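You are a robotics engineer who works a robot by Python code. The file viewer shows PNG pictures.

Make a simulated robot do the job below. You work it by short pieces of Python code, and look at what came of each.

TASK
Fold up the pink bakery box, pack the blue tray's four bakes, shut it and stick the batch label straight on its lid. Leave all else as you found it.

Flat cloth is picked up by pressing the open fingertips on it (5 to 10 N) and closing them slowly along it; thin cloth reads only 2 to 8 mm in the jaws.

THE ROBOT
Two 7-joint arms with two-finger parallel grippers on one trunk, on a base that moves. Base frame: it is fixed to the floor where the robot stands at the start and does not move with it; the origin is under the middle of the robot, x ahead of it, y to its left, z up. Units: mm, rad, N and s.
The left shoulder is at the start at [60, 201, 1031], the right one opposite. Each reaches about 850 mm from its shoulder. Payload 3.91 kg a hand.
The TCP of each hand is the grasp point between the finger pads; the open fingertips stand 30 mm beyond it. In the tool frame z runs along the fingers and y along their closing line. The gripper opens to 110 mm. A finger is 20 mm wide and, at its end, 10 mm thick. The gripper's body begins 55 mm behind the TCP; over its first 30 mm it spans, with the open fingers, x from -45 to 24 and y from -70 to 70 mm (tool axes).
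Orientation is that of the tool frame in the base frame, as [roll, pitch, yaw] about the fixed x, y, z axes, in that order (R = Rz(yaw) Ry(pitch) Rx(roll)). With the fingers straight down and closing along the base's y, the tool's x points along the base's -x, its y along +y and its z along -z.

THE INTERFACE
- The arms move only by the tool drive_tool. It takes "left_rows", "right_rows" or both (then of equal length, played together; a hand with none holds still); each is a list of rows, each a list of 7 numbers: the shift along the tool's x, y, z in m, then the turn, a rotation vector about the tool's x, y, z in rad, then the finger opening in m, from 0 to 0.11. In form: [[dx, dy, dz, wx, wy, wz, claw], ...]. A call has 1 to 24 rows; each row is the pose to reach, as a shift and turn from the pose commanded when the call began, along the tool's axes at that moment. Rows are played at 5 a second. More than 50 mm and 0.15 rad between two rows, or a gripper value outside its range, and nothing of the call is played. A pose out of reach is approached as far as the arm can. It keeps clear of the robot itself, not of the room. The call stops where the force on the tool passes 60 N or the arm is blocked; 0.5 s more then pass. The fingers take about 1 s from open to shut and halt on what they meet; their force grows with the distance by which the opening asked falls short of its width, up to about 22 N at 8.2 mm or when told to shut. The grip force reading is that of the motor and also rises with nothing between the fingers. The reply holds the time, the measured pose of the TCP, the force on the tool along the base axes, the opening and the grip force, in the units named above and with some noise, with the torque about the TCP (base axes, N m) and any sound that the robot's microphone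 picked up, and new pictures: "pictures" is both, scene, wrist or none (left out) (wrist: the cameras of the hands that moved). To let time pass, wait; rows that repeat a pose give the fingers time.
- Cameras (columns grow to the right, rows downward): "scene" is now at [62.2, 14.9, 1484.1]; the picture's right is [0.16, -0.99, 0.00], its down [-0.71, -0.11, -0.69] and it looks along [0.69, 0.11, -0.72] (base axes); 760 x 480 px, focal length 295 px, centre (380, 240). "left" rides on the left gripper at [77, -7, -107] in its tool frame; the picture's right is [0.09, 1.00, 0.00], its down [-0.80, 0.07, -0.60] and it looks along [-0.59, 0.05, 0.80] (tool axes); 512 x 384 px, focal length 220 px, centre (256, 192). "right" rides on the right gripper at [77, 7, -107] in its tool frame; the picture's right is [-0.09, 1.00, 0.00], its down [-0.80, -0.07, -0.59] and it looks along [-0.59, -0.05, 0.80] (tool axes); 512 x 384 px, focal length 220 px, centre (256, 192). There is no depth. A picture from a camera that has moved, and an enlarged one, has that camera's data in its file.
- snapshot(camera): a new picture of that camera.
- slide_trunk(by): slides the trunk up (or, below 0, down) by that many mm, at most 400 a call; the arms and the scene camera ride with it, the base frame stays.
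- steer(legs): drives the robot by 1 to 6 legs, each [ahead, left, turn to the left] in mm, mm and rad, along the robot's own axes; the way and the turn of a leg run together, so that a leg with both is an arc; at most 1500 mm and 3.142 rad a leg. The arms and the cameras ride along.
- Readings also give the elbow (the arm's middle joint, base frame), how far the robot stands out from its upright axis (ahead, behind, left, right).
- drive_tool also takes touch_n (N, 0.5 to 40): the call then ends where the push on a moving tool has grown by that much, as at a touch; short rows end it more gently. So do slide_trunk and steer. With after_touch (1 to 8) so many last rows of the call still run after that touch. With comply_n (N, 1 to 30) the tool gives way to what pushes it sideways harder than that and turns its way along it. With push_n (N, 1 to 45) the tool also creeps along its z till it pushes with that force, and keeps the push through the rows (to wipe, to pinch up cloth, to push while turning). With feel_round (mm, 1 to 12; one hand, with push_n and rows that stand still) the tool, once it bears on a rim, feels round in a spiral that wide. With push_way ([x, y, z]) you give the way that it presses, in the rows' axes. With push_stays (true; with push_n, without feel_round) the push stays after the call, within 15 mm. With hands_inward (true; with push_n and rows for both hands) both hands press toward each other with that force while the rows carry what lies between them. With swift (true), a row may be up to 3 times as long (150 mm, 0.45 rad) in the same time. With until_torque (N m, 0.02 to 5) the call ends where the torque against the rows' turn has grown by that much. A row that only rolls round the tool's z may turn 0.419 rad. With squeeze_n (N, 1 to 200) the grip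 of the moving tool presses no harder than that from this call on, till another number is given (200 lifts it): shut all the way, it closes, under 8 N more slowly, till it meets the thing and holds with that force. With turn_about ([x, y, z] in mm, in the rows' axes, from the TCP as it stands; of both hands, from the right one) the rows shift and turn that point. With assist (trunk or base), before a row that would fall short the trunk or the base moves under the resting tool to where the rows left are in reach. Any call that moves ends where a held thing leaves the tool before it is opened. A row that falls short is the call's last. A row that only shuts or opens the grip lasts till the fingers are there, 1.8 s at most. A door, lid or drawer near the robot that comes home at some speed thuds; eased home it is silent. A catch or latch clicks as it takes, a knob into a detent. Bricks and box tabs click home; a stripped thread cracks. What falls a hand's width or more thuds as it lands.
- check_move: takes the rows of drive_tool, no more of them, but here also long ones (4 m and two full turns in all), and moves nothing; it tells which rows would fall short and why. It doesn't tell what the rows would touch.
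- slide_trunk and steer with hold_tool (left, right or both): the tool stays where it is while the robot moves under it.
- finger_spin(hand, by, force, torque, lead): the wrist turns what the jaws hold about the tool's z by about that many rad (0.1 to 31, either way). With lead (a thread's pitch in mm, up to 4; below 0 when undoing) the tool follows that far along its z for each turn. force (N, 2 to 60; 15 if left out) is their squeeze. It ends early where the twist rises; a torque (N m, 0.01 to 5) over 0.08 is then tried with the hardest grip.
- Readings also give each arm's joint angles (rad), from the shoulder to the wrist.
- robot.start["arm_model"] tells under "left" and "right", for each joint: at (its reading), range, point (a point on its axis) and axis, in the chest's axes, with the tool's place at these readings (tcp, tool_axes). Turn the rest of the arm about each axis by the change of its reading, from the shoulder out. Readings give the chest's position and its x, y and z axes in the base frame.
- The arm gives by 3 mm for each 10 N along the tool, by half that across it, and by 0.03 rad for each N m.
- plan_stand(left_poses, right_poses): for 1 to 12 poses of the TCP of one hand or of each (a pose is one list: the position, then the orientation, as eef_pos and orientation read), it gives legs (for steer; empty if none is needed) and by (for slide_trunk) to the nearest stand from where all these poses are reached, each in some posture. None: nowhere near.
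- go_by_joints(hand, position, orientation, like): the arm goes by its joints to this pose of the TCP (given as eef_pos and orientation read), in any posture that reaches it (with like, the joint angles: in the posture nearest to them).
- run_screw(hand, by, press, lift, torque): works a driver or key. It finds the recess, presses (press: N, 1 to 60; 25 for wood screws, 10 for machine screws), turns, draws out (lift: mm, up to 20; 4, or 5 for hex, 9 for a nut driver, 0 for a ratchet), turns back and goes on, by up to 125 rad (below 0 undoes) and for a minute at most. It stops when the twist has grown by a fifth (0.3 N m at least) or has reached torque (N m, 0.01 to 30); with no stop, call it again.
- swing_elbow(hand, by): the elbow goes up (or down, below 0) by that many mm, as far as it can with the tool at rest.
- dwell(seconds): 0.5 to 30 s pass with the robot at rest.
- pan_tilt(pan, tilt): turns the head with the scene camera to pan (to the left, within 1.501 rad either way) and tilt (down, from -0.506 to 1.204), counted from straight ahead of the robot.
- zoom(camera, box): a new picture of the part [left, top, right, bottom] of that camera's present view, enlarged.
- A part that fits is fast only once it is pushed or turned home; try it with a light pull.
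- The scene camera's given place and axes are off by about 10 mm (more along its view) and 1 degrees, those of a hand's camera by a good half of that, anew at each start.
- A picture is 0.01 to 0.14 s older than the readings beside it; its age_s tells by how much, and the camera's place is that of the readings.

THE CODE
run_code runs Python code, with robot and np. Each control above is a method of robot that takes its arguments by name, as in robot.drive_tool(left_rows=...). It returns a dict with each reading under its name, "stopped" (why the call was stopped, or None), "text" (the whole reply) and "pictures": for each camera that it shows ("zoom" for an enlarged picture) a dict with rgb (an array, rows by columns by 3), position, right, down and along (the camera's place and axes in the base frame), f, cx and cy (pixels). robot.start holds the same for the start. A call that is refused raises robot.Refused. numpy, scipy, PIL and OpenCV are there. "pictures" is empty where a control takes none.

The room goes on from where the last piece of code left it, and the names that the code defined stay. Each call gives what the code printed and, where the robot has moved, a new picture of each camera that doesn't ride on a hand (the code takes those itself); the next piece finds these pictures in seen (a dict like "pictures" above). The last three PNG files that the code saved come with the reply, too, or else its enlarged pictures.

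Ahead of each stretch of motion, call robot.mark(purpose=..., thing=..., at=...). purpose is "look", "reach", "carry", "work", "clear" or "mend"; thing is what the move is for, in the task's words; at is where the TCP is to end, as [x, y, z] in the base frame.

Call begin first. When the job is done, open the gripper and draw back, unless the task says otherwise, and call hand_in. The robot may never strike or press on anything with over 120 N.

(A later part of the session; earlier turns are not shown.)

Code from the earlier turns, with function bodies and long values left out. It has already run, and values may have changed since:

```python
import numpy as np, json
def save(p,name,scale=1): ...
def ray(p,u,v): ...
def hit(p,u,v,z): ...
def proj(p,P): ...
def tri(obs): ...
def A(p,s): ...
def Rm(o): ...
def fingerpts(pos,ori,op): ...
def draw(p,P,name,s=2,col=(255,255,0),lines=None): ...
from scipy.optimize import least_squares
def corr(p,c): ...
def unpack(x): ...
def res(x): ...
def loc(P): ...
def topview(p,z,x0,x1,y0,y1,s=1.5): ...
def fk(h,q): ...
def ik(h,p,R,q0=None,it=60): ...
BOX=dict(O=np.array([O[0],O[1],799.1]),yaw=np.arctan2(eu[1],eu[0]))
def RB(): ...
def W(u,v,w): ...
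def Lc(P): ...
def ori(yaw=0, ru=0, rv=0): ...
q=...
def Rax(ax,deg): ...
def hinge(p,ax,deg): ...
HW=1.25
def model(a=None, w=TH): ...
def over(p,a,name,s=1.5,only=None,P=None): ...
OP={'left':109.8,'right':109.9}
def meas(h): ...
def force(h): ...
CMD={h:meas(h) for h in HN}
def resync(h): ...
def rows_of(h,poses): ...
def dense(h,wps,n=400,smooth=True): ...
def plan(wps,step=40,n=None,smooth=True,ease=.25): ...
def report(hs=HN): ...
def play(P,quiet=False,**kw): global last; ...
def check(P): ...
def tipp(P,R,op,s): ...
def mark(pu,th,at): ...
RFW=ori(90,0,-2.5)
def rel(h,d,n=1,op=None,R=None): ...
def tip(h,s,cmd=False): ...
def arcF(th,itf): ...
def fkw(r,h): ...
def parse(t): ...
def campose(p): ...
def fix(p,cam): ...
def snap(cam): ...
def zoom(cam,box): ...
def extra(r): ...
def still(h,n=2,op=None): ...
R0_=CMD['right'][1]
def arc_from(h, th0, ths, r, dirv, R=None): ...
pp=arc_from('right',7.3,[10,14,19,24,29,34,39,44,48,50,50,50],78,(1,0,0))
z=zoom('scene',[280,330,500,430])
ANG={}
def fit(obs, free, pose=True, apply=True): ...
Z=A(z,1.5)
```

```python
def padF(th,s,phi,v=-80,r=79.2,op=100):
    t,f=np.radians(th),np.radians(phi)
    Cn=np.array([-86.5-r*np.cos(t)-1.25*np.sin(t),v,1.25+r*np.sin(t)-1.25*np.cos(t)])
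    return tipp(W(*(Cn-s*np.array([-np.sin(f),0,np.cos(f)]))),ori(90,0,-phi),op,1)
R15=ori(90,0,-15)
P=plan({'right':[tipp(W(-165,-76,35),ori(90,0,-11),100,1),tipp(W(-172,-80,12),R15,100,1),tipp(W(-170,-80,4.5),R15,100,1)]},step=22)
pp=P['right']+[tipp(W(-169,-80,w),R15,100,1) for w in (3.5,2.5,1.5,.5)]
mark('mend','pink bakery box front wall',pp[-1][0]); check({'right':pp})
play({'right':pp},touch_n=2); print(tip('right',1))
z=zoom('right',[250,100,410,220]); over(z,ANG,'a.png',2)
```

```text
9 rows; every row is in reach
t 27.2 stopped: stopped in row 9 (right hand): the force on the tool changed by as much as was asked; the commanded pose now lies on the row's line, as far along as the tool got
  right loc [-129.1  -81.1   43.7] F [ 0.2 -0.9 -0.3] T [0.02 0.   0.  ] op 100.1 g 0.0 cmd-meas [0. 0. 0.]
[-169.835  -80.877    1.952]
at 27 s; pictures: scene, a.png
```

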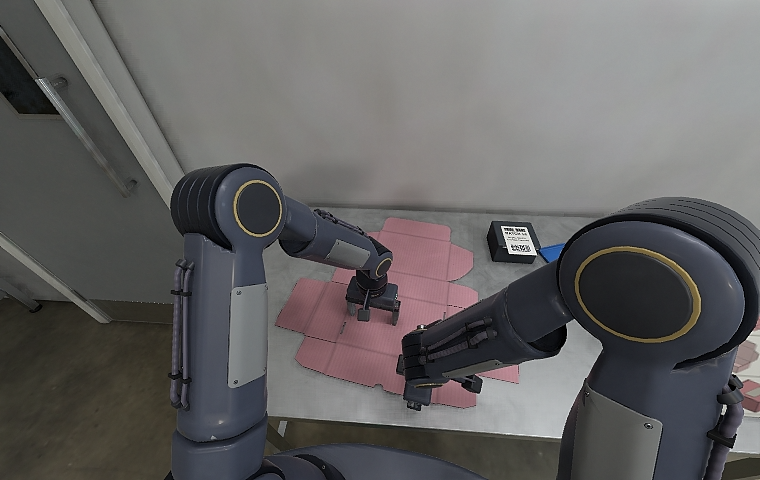

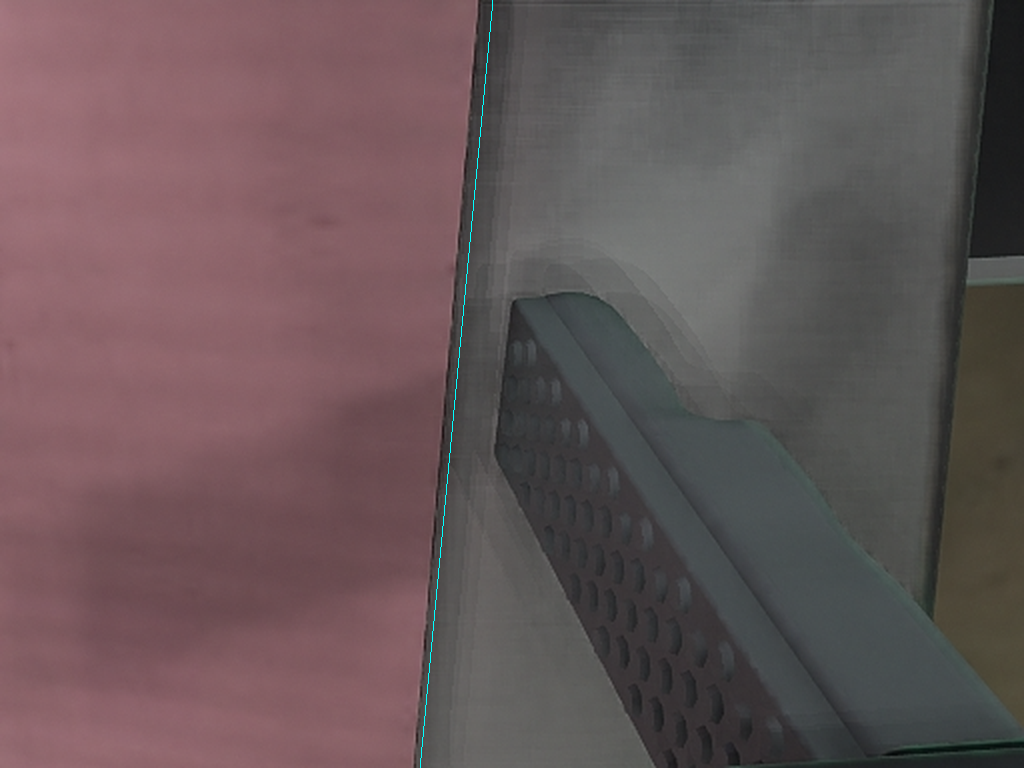

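```python
pp=[tipp(W(-166.5,-80,2.3),R15,100,1),padF(5,4.7,15),padF(5,4.7,15)]+[padF(th,4.7+(th-5)*.1,15) for th in (7,10,14,19,24,29,34,39,44)]
mark('work','pink bakery box front wall',pp[-1][0])
way=CMD['right'][1].T@RB()@np.array([1.,0,0])
play({'right':pp+[pp[-1]]*2},push_n=6,push_way=[float(a) for a in way]); print(tip('right',1)); report(['left'])
z=zoom('right',[250,100,410,220]); over(z,{'F':45},'a.png',2)
z=zoom('scene',[280,330,500,430]); over(z,{'F':45},'b.png',1.5)
```

```text
t 30.4 stopped: None
  | left_mean force: [-1.36, 3.02, 40.67]
  | right_mean force: [-3.66, -0.33, -2.17]
  right loc [-109.   -78.9   87.4] F [-4.9 -0.3 -2.3] T [-0.02  0.08  0.01] op 101.1 g 2.2 cmd-meas [0.7 0.  0.5]
[-149.355  -79.      45.329]
  left loc [ 0.6 54.4 31.7] F [-1.4  2.1 40.5] T [0.12 0.22 0.09] op 99.6 g 0.1 cmd-meas [  0.2  -0.2 -11.9]
at 30 s; pictures: scene, a.png, b.png
```

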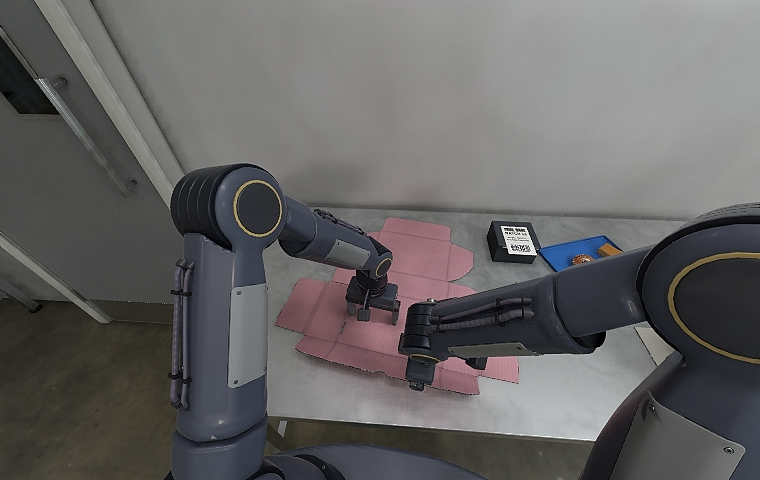

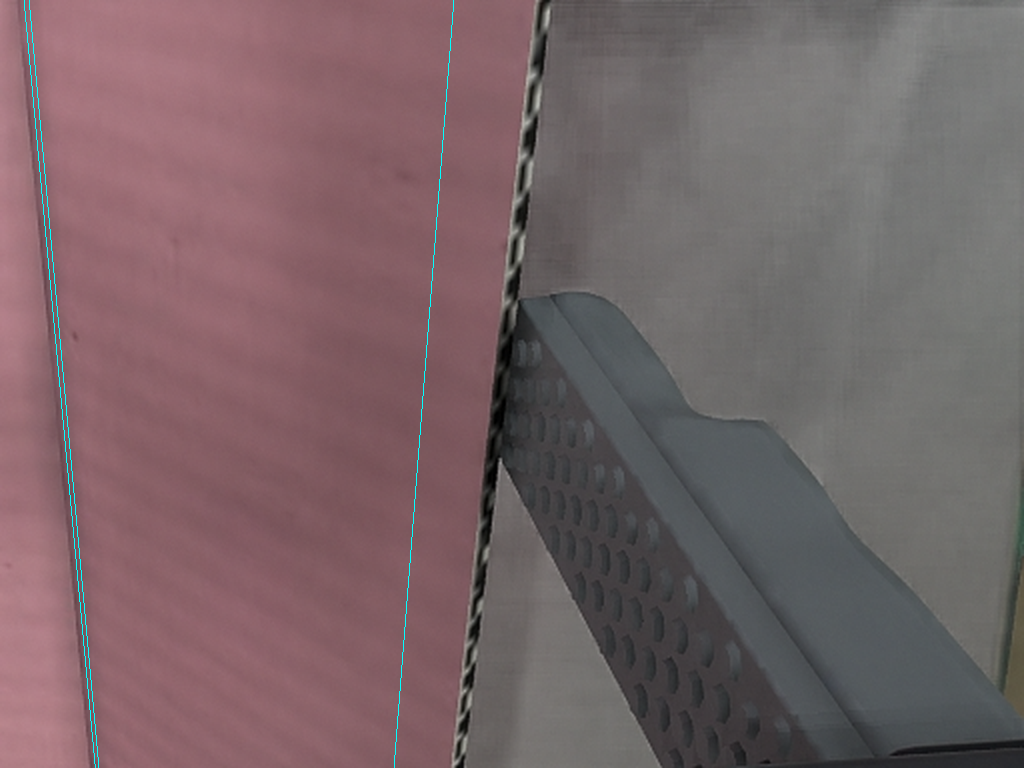

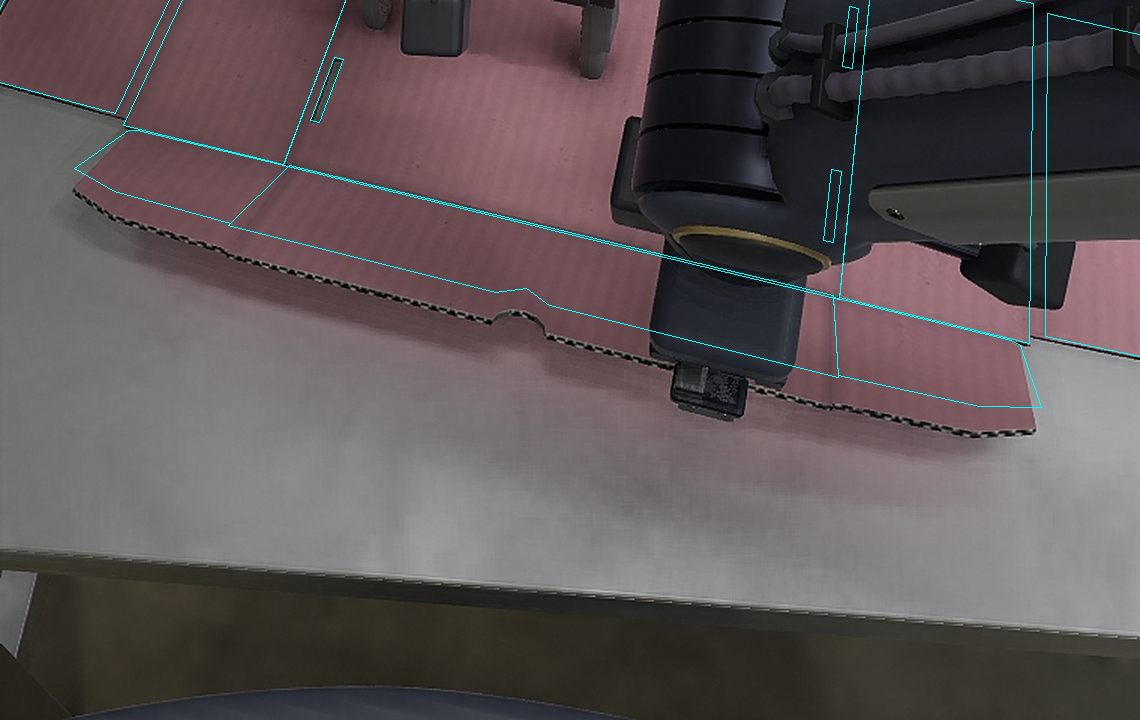

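```python
pp=[padF(th,s,15) for th,s in [(38,2.5),(41,3.5),(45,5),(49,6.5),(53,8),(57,10),(61,12),(64,14)]]
mark('work','pink bakery box front wall',pp[-1][0])
way=CMD['right'][1].T@RB()@np.array([1.,0,0])
play({'right':pp},push_n=7,push_way=[float(a) for a in way]); print(tip('right',1)); report(['left'])
z=zoom('right',[250,100,410,220]); over(z,{'F':64},'a.png',2)
z=zoom('scene',[280,330,500,430]); over(z,{'F':64},'b.png',1.5)
```

```text
t 32.4 stopped: None
  right loc [-90.1 -79.9 101.7] F [-6.2  0.1  1.2] T [ 0.03  0.23 -0.02] op 101.0 g 2.6 cmd-meas [ 1.  -0.  -0.6]
[-131.024  -79.999   60.197]
  left loc [ 0.6 54.3 31.7] F [-1.1  2.5 40.6] T [0.19 0.19 0.16] op 99.6 g 0.2 cmd-meas [  0.2  -0.1 -11.9]
at 32 s; pictures: scene, a.png, b.png
```

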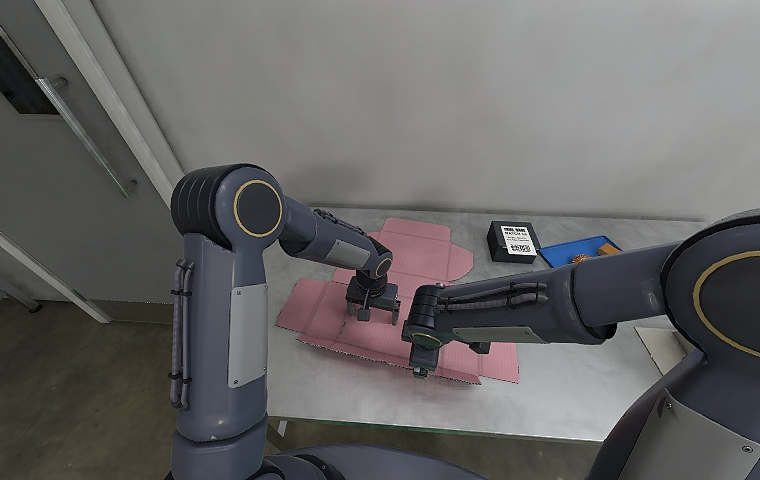

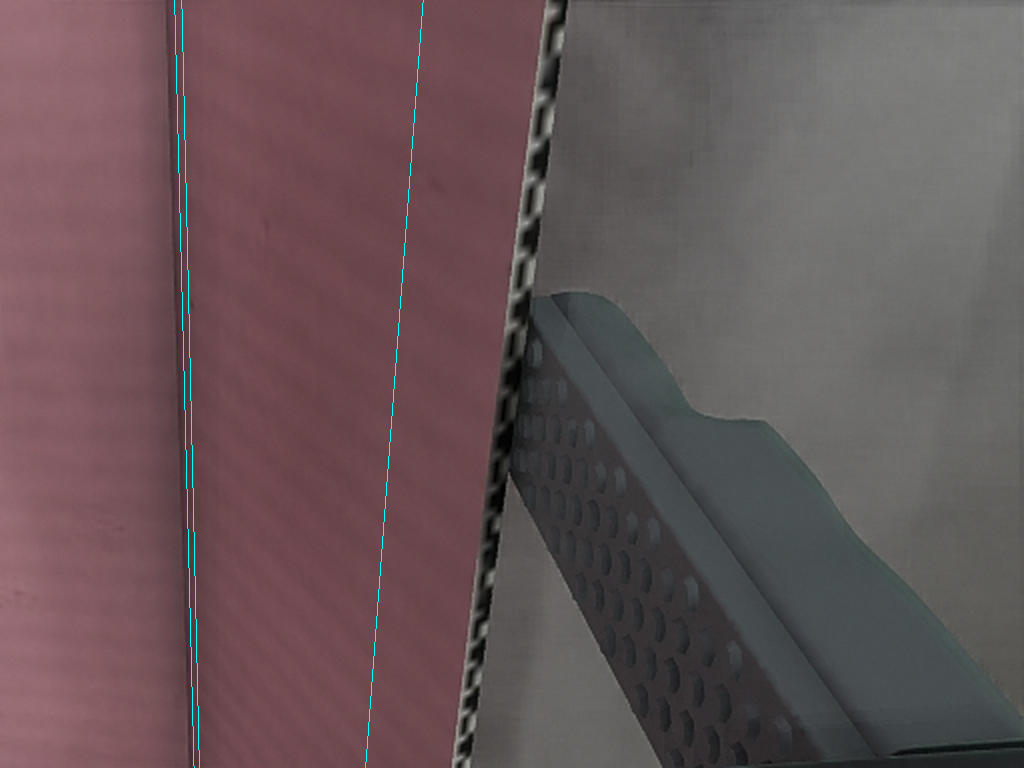

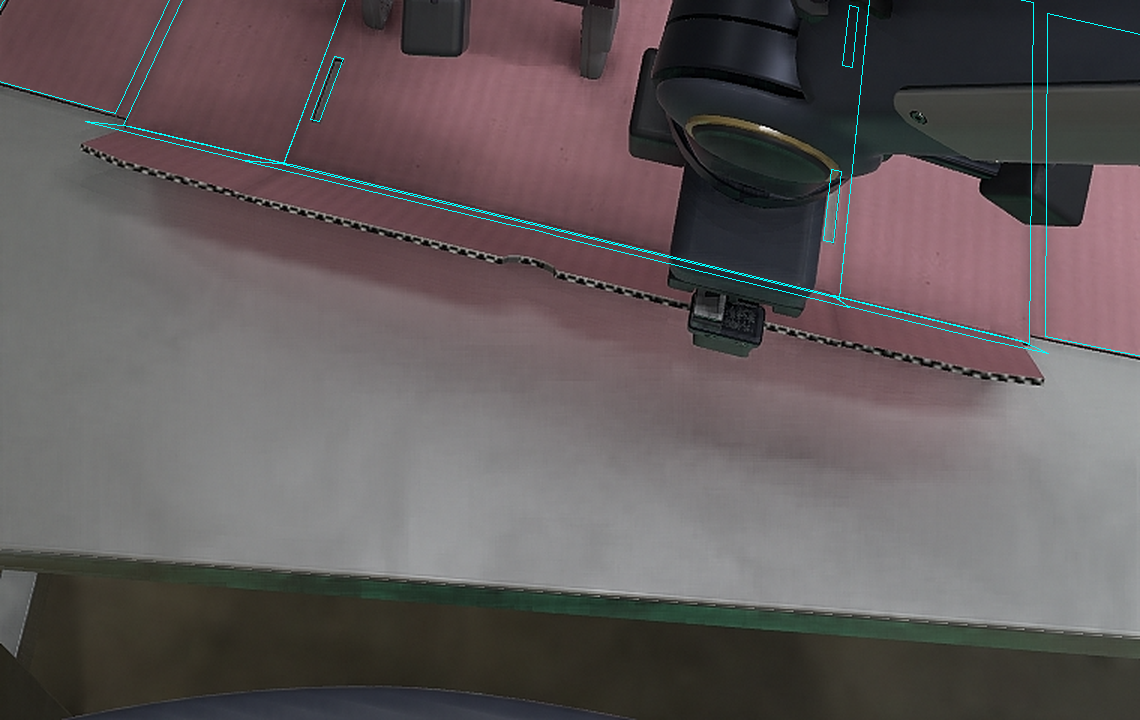

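```python
P=plan({'right':[tipp(W(-95,-82,60),ori(90,0,-6),100,1),tipp(W(-60,-84,60),ori(90,0,0),100,1)]},step=12)
check(P); mark('work','pink bakery box front wall',P['right'][-1][0])
play({'right':P['right']+[P['right'][-1]]*2}); print(tip('right',1))
z=zoom('right',[176,20,416,200]); over(z,{'F':115},'a.png',2)
P=plan({'right':[tipp(W(-84,-84,62),ori(90,0,0),100,1)]},step=10)
play({'right':P['right']+[P['right'][-1]]*2}); print(tip('right',1))
z=zoom('right',[176,20,416,200]); over(z,{'F':90},'b.png',2)
z=zoom('scene',[280,310,500,410]); over(z,{'F':90},'c.png',1.5)
```

```text
9 rows; every row is in reach
t 34.7 stopped: None
  | left_mean force: [-2.36, 2.86, 40.89]
  | right_mean force: [-3.82, 0.85, -0.27]
  right loc [-10.1 -83.9  92. ] F [-3.5  0.7  0.5] T [ 0.02  0.06 -0.02] op 101.0 g 1.9 cmd-meas [ 0.1 -0.1 -2. ]
[-60.05  -83.676  61.871]
t 36.0 stopped: None
  | left_mean force: [-2.16, 2.89, 41.31]
  | right_mean force: [-2.32, -0.43, 0.68]
  right loc [-33.  -83.4  93.6] F [-2.6  0.3  0.1] T [-0.01  0.07  0.04] op 100.6 g 1.2 cmd-meas [-1.  -0.6 -1.6]
[-82.831 -83.114  63.271]
at 36 s; pictures: scene, a.png, b.png, c.png
```

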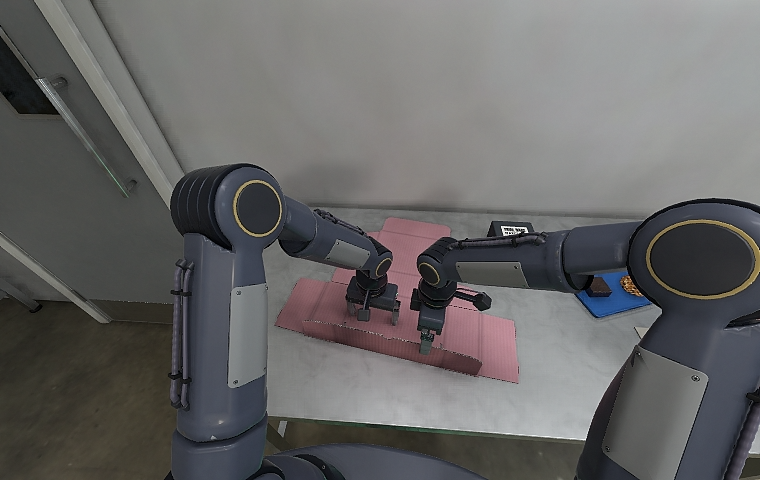

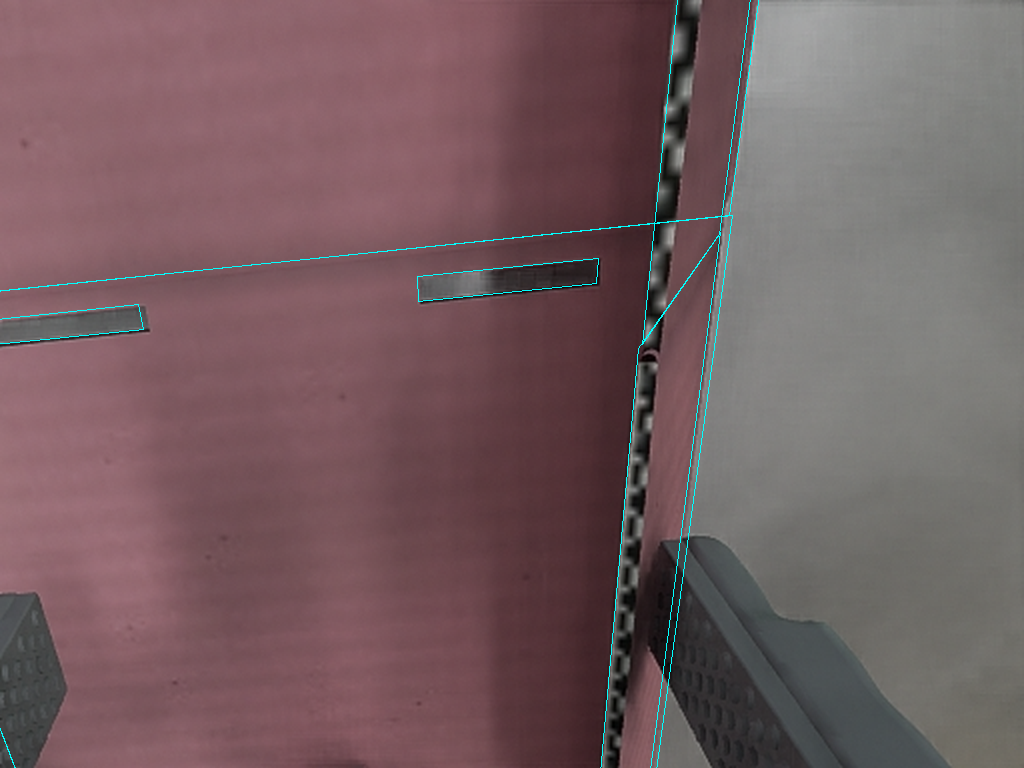

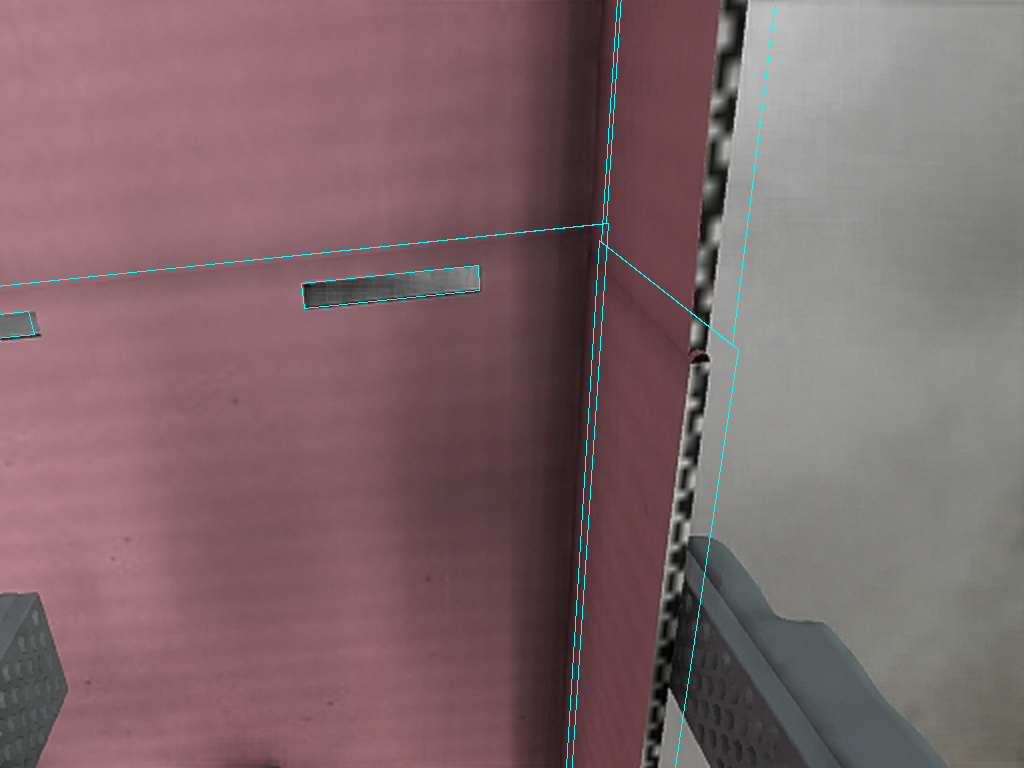

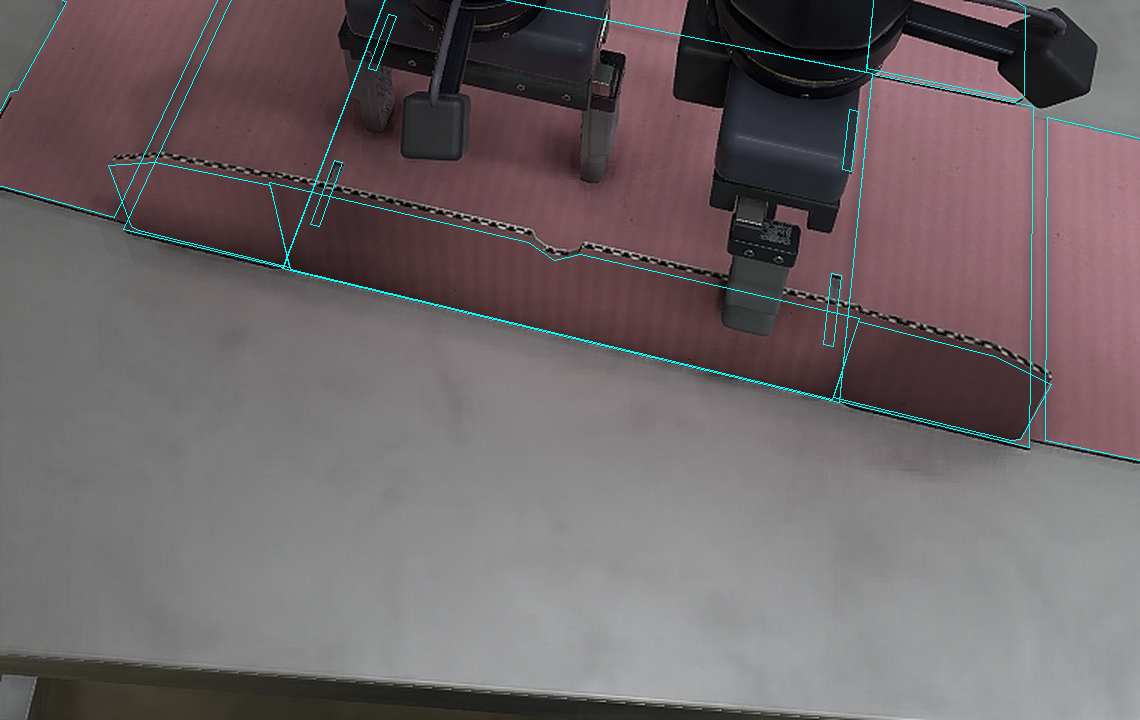

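```python
def faceF(th,r=62,v=-84):
    t=np.radians(th); return tipp(W(-86.5-r*np.cos(t)-1.25*np.sin(t),v,1.25+r*np.sin(t)-1.25*np.cos(t)-1),ori(90),100,1)
pp=[faceF(th) for th in (99,107,116,125,133,140,145)]
mark('work','pink bakery box front wall',pp[-1][0])
play({'right':pp+[pp[-1]]*2}); print(tip('right',1))
for i in range(2):
    last=robot.dwell(seconds=1); extra(last); report(['right'])
z=zoom('right',[176,20,416,200]); over(z,{'F':145},'a.png',2)
```

```text
t 38.0 stopped: None
  | left_mean force: [-1.06, 3.25, 40.56]
  | right_mean force: [-5.03, -0.22, 9.33]
  right loc [ 14.5 -83.   71.2] F [-5.6 -0.5  7.6] T [-0.02  0.56  0.01] op 101.0 g 2.7 cmd-meas [-0.9 -1.  -4.4]
[-35.77  -82.978  41.681]
  | left_mean force: [-0.96, 2.86, 40.83]
  | right_mean force: [-4.63, 0.3, 7.29]
  right loc [ 14.9 -82.9  70.7] F [-4.2 -1.1  7.9] T [-0.01  0.49  0.02] op 101.0 g 2.2 cmd-meas [-1.3 -1.1 -3.9]
  | left_mean force: [-1.58, 2.71, 40.62]
  | right_mean force: [-4.32, 0.27, 7.03]
  right loc [ 13.2 -82.4  70.6] F [-4.  -0.9  7.2] T [0.01 0.52 0.01] op 101.0 g 2.2 cmd-meas [ 0.4 -1.6 -3.8]
at 40 s; pictures: scene, a.png
```

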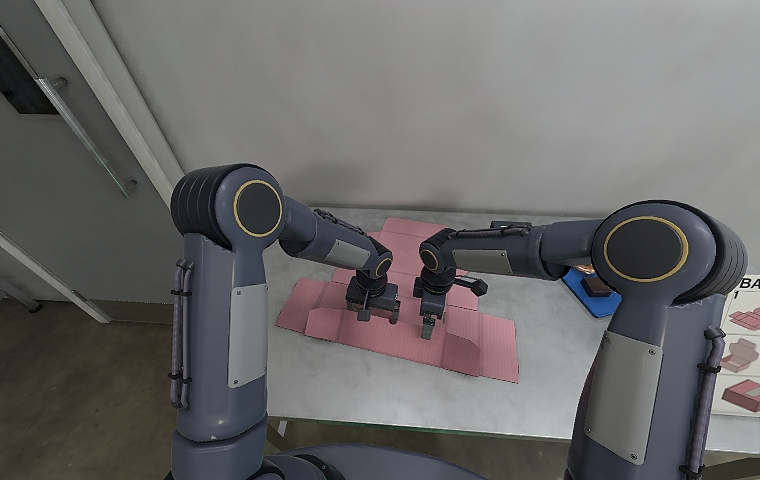

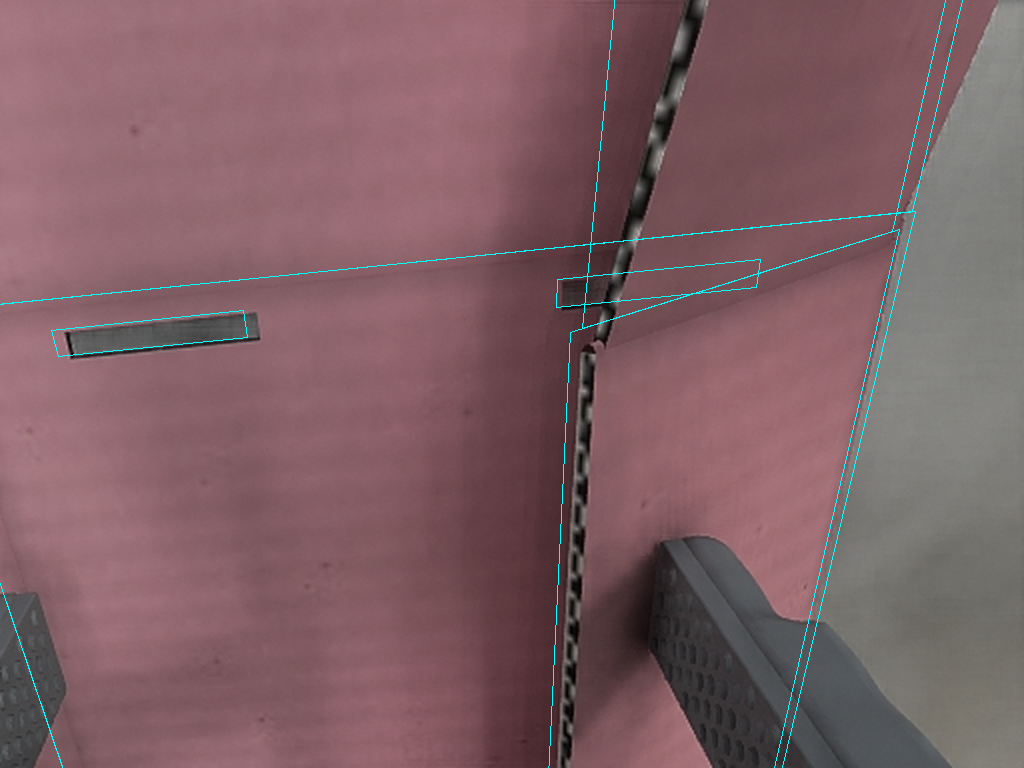

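```python
pp=[faceF(th,r) for th,r in ((140,62),(128,63),(112,64),(96,66),(82,70),(72,78))]+[tipp(W(-118,-86,88),ori(90),100,1)]
mark('clear','pink bakery box front wall',pp[-1][0])
play({'right':pp}); print(tip('right',1))
z=zoom('scene',[280,310,500,410]); over(z,{'F':90},'a.png',1.5)
zr=snap('right'); over(zr,{'F':90},'b.png',2)
```

```text
t 42.5 stopped: None
  right loc [-63.4 -84.9 119.1] F [-0.4 -0.2  0.6] T [-0.04 -0.02 -0.02] op 100.0 g 0.1 cmd-meas [-4.6 -1.1 -1.1]
[-113.048  -84.839   88.572]
at 43 s; pictures: scene, a.png, b.png
```

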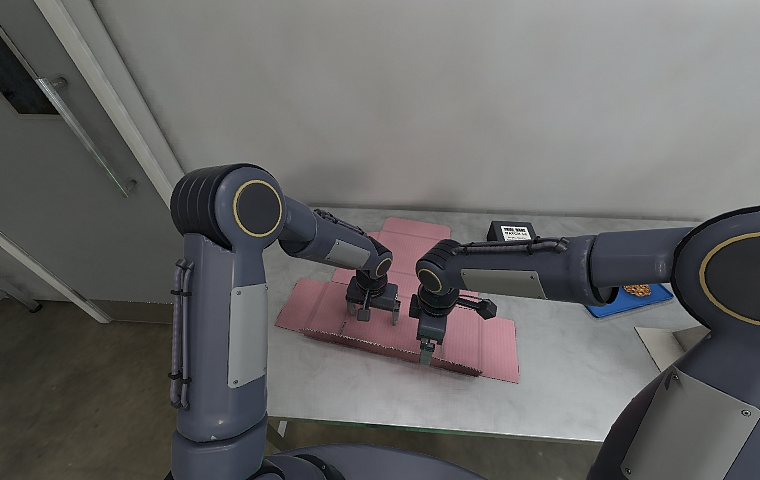

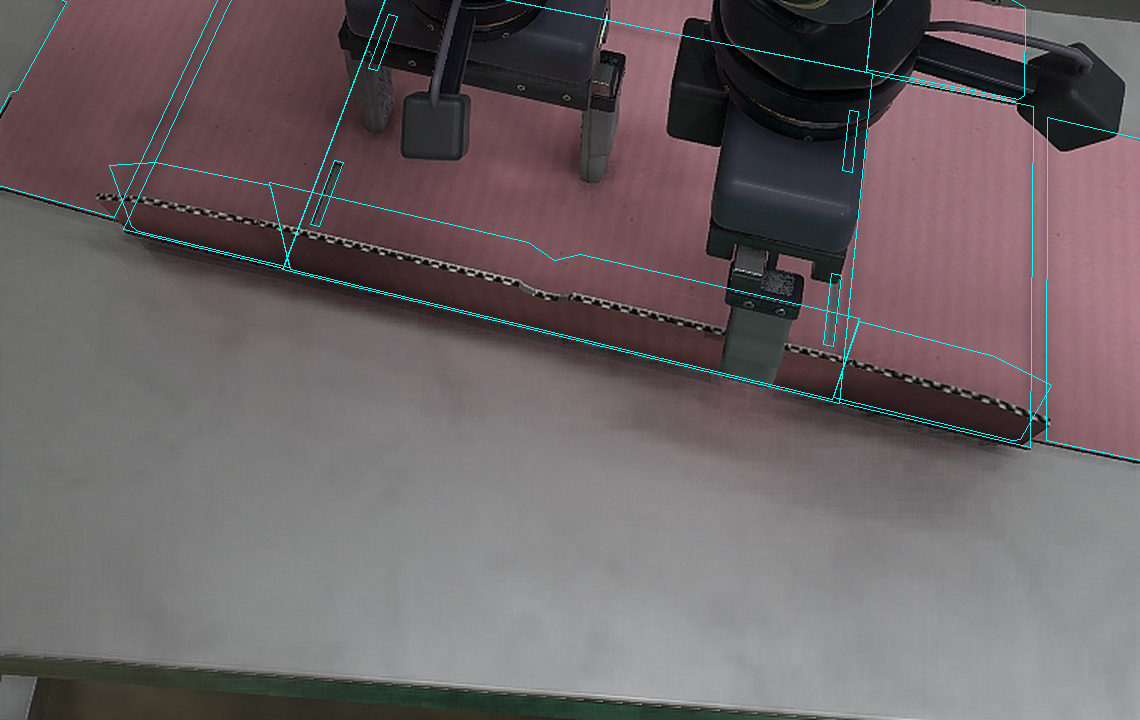

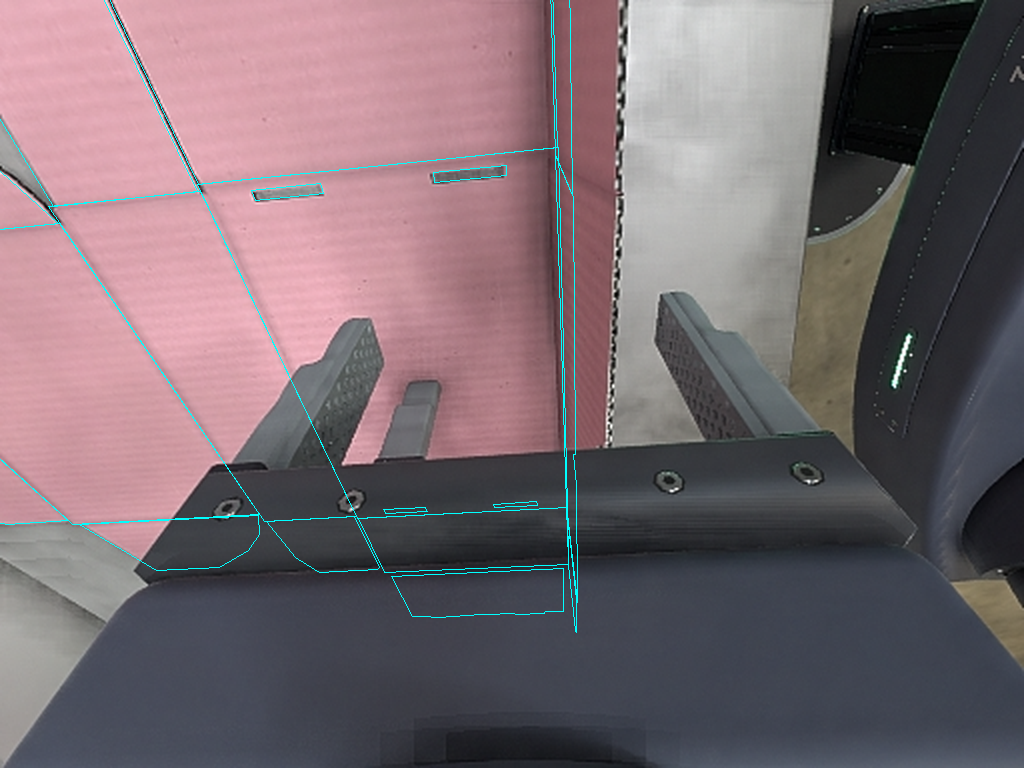

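```python
ANG['F']=79
resync('right')
RE=ori(0,2.5,0)   # lean about +u: the top of the hand goes toward -v
print(RB().T@RE@np.array([0,0,-1.]))
P=plan({'right':[(W(-20,-125,135),ori(70),100),(W(85,-158,105),ori(15,2,0),100),tipp(W(120,-211,25),RE,100,-1),tipp(W(120,-210,4),RE,100,-1)]},step=36)
check(P); mark('reach','pink bakery box back ear',P['right'][-1][0])
play(P); print(tip('right',-1),tip('right',1))
z=zoom('right',[100,100,300,250]); over(z,ANG,'a.png',2)
```

```text
[ 0.    -0.044  0.999]
18 rows; every row is in reach
t 46.9 stopped: None
  right loc [ 117.6 -162.    34.1] F [ 0.2 -0.3  0. ] T [ 0.02 -0.02 -0.02] op 100.0 g 0.0 cmd-meas [2.4 0.7 2.1]
[ 117.759 -210.664    1.95 ] [ 117.363 -110.76     6.307]
at 47 s; pictures: scene, a.png
```

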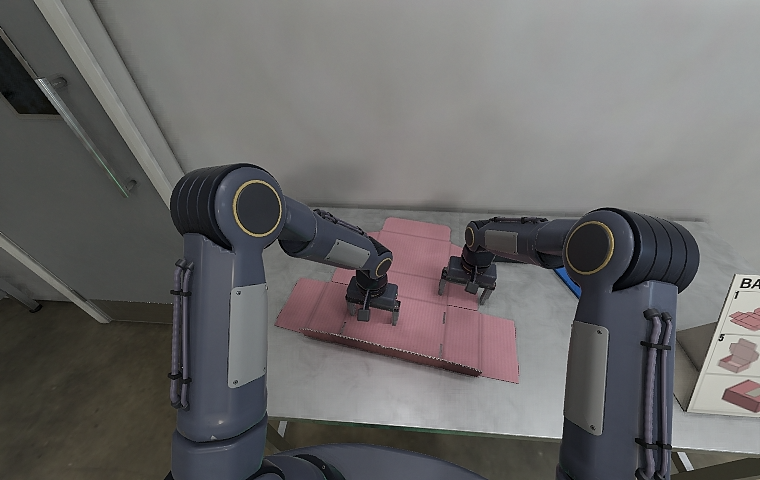

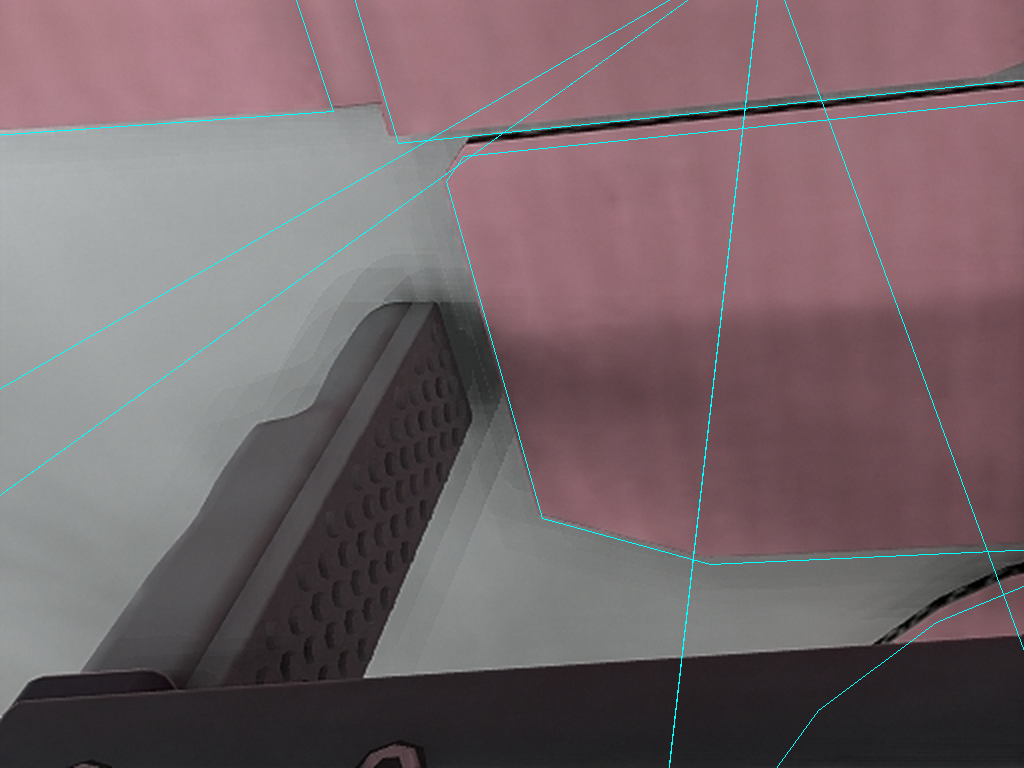

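```python
def way(h,d): 
    d=np.array(d,float); return [float(a) for a in CMD[h][1].T@RB()@(d/np.linalg.norm(d))]
def touchdown(h,s,d=(0,0,0),extra_=3):
    resync(h); hgt=max(tip(h,s)[2],0)+extra_; n=int(np.ceil(hgt/1.3))
    play({h:rel(h,(d[0],d[1],-hgt),n)},touch_n=2.5,quiet=True); print('down',tip(h,s).round(1),force(h))
mark('work','pink bakery box back ear',tipp(W(120,-153,75),RE,100,-1)[0])
touchdown('right',-1,(0,1.5,0))
play({'right':rel('right',(0,9,0),6)},touch_n=4.5); print(tip('right',-1))
pp=arc_from('right',0,[2,6,12,20,29,38,47,56,64,70],79,(0,1,0))
play({'right':pp},push_n=5,push_way=way('right',(0,np.cos(.44),-np.sin(.44)))); print(tip('right',-1))
z=zoom('right',[100,80,340,260]); over(z,dict(ANG,EBr=70),'a.png',2,only=['EBr','B','Sr'])
z=zoom('scene',[410,240,530,340]); over(z,dict(ANG,EBr=70),'b.png',1.5)
```

```text
t 48.2 stopped: stopped in row 4 (right hand): the force on the tool changed by as much as was asked; the commanded pose now lies on the row's line, as far along as the tool got
down [ 116.2 -209.4   -1.2] [-0.9  0.6  0.8]
t 50.0 stopped: stopped in row 6 (right hand): the force on the tool changed by as much as was asked; the commanded pose now lies on the row's line, as far along as the tool got
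  right loc [ 117.1 -155.7   32.5] F [ 0.3 -2.  -0.2] T [-0.07 -0.    0.03] op 100.5 g 1.0 cmd-meas [-0.   0.3  0. ]
[ 117.262 -204.536    0.642]
t 52.4 stopped: None
  right loc [ 116.3 -101.6  106.6] F [ 0.4 -0.1 -0.7] T [-0.02  0.02  0.  ] op 99.9 g 0.1 cmd-meas [0. 0. 0.]
[ 116.418 -150.18    74.353]
at 52 s; pictures: scene, a.png, b.png
```

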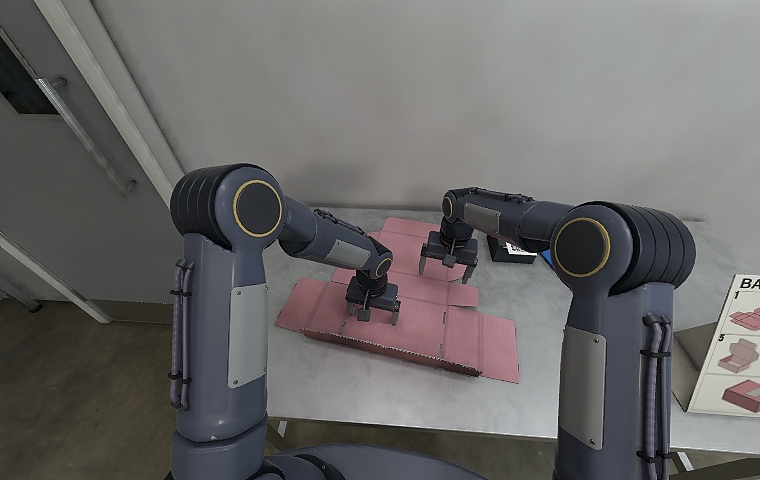

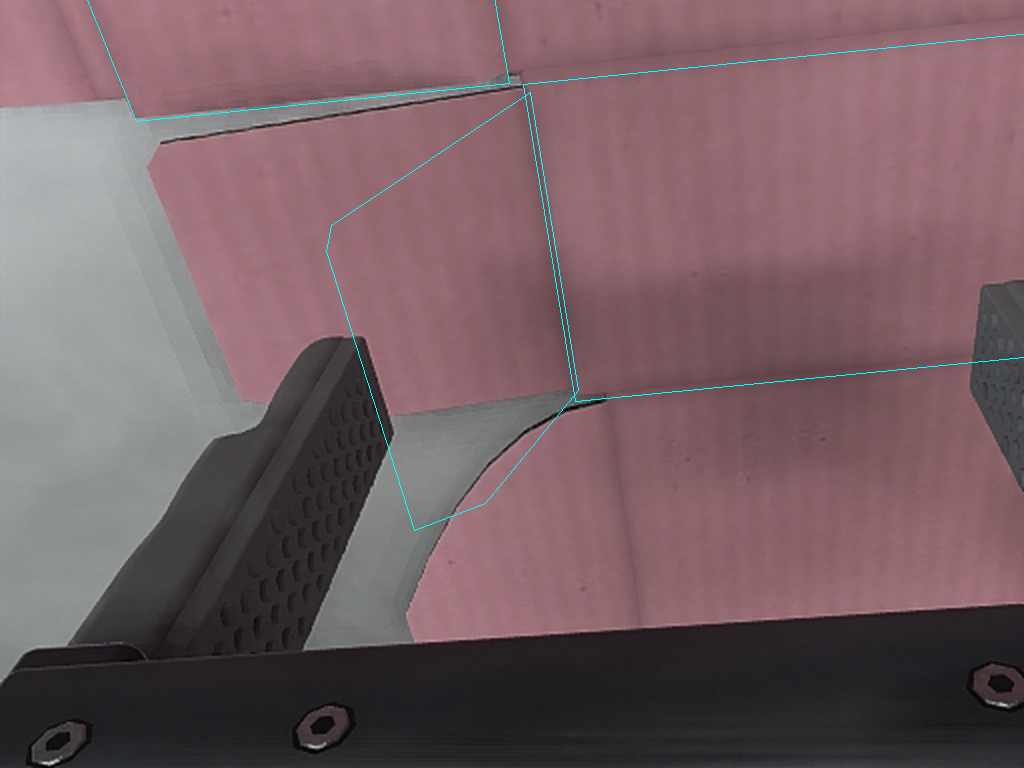

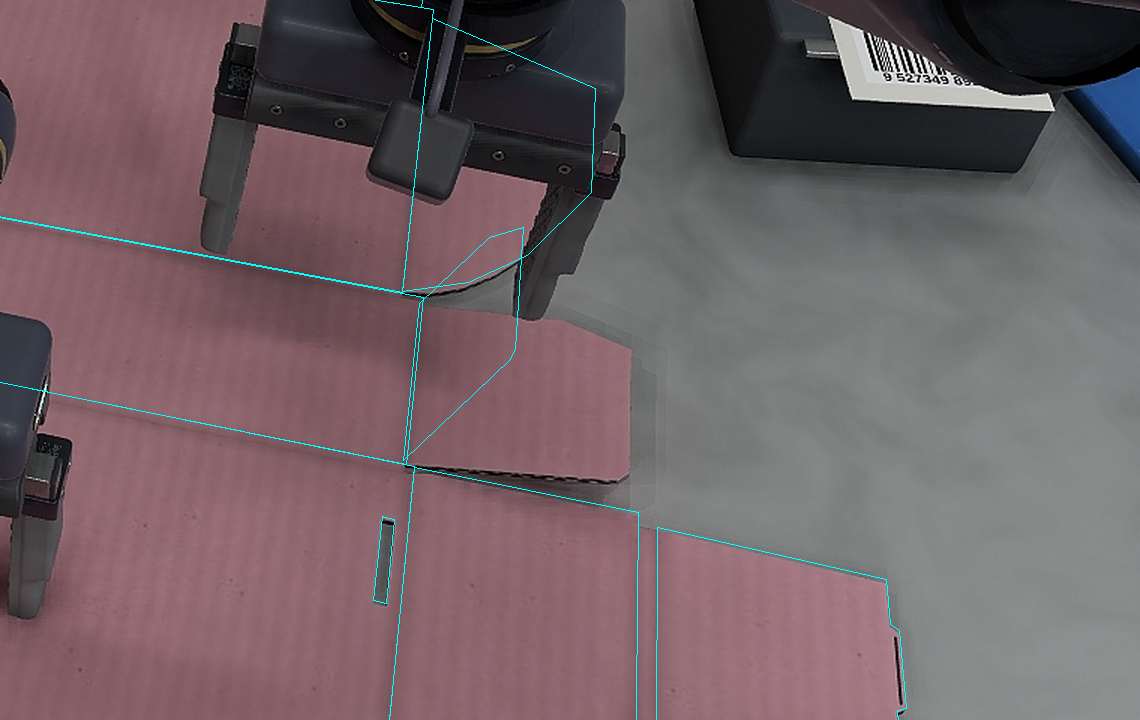

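```python
zs=z; zr=zoom('right',[100,80,340,260]); Z=A(zs,1.5); Y=A(zr,2)
fit([(*Z(630,349),'EBr',3),(*Z(567,321),'EBr',2),(*Z(630,472),'EBr',4),(*Y(150,168),'EBr',4),(*Y(243,400),'EBr',3),(*Z(638,511),'Sr',2),(*Z(886,579),'Ir',10),(*Z(389,518),'slotr1',(1,2))],['EBr'])
def boxpts(x,y,z,d=9):
    g=[np.linspace(a,b,max(2,int(abs(b-a)/d)+1)) for a,b in (x,y,z)]; G=np.stack(np.meshgrid(*g,indexing='ij'),-1)
    m=np.zeros(G.shape[:3],bool); m[[0,-1]]=True; m[:,[0,-1]]=True; m[:,:,[0,-1]]=True; return G[m]
def cyl(r,z0,z1): return np.array([(r*np.cos(a),r*np.sin(a),z) for z in np.linspace(z0,z1,int(abs(z1-z0)/12)+2) for a in np.linspace(0,2*np.pi,20,endpoint=False)])
BODY={h:{'body':np.r_[boxpts((-24,24),(-56,56),(-105,-55)),boxpts((-46,-24),(-32,32),(-125,-65))],'wrist':np.r_[cyl(43,-160,-105),cyl(56,-255,-160)],
 'cam':np.r_[boxpts((68,108),(c-19,c+19),(-142,-100)),boxpts((30,70),(-12,12),(-135,-112))]} for h,c in (('left',-7),('right',7))}
def handpts(h,pose):
    p,R,o=pose; D=dict(BODY[h])
    for s,n in ((1,'f+'),(-1,'f-')): D[n]=np.r_[boxpts((-10,10),(s*o/2,s*(o/2+10)),(0,30),5),boxpts((-10,10),(s*o/2,s*(o/2+15)),(-75,0),6)]
    return {k:Lc(p+v@R.T) for k,v in D.items()}
from matplotlib.path import Path as MPath
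def pdist(Q,poly):
    o=poly[0]; e1=poly[1]-o; e1/=np.linalg.norm(e1); c=poly[:-1].mean(0)-o; n=np.cross(e1,c); n/=np.linalg.norm(n); e2=np.cross(n,e1)
    B=np.array([e1,e2]).T; q=(Q-o)@B; pl=(poly-o)@B; dn=(Q-o)@n
    a,b=pl[:-1],pl[1:]; ab=b-a; t=np.clip(((q[:,None]-a)*ab).sum(2)/np.maximum((ab*ab).sum(1),1e-9),0,1)
    de=np.linalg.norm(q[:,None]-a-t[...,None]*ab,axis=2).min(1); de[MPath(pl).contains_points(q)]=0
    return np.sqrt(dn**2+de**2).min()-1.25
from scipy.spatial import cKDTree
def clear(h,pose,a,other=None,lim=12,skip=()):
    H=handpts(h,pose); M=model(a,w=HW); out=[]
    for k,Q in H.items():
        if Q[:,2].min()<lim: out.append((k,'table',round(float(Q[:,2].min()))))
        for n,poly in M.items():
            if n.startswith('slot') or poly[:,2].max()<3 or (k,n) in skip or (k[0]=='f' and ('f',n) in skip): continue
            d=pdist(Q,poly)
            if d<lim: out.append((k,n,round(float(d))))
    if other is not None:
        O_=np.concatenate(list(handpts('left' if h=='right' else 'right',other).values())); d=cKDTree(O_).query(np.concatenate(list(H.values())))[0].min()
        if d<25: out.append(('hands',round(float(d))))
    return out
def cur(h): return (CMD[h][0],CMD[h][1],OP[h])
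def earpose(th,be,psi,op=0,A_=55,E=55,off=0,s=-1):
    t,b,ps=np.radians([th,be,psi]); a=np.array([np.cos(t),0,np.sin(t)]); n=np.array([-np.sin(t),0,np.cos(t)]); vv=np.array([0,1.,0])
    e=s*vv*np.cos(b)+n*np.sin(b); y=vv*np.sin(b)-s*n*np.cos(b); hh=np.cos(ps)*e+np.sin(ps)*a
    G=np.array([86.5,s*126,HW])+a*A_+e*E+y*off; R=RB()@np.array([np.cross(y,-hh),y,-hh]).T
    return (W(*G)-R@[0,0,10.],R,op)
KEY=[(0,50,15),(20,46,20),(45,35,30),(65,22,38),(85,8,45),(105,-5,45),(125,-16,42),(142,-24,38)]
HL2=(W(0,235,31)+0,ori(-90,-12,0),100)
for th,be,ps in KEY:
    po=earpose(th,be,ps); q,ep,er,Js=ik('right',(po[0]-last['chest position'])@np.array(last['chest axes']).T,np.array(last['chest axes'])@po[1],last['right_joint angles'] if th==0 else q)
    a=dict(ANG,B=th,EBr=be); print(th,clear('right',po,a,skip=[('f','EBr')]),'L:',clear('left',cur('left') if th<90 else HL2,a,lim=20),round(ep),q.round(2))
```

```text
shift [ 0.6  0.  -0.1] {'EBr': 11.0} res [0.9 1.  0.2 0.1 0.2 0.3 0.2 0.3]
Traceback (most recent call last):
  File "code33", line 14, in <module>
    from matplotlib.path import Path as MPath
ModuleNotFoundError: No module named 'matplotlib'
at 52 s; pictures: 119_zoom.png
```

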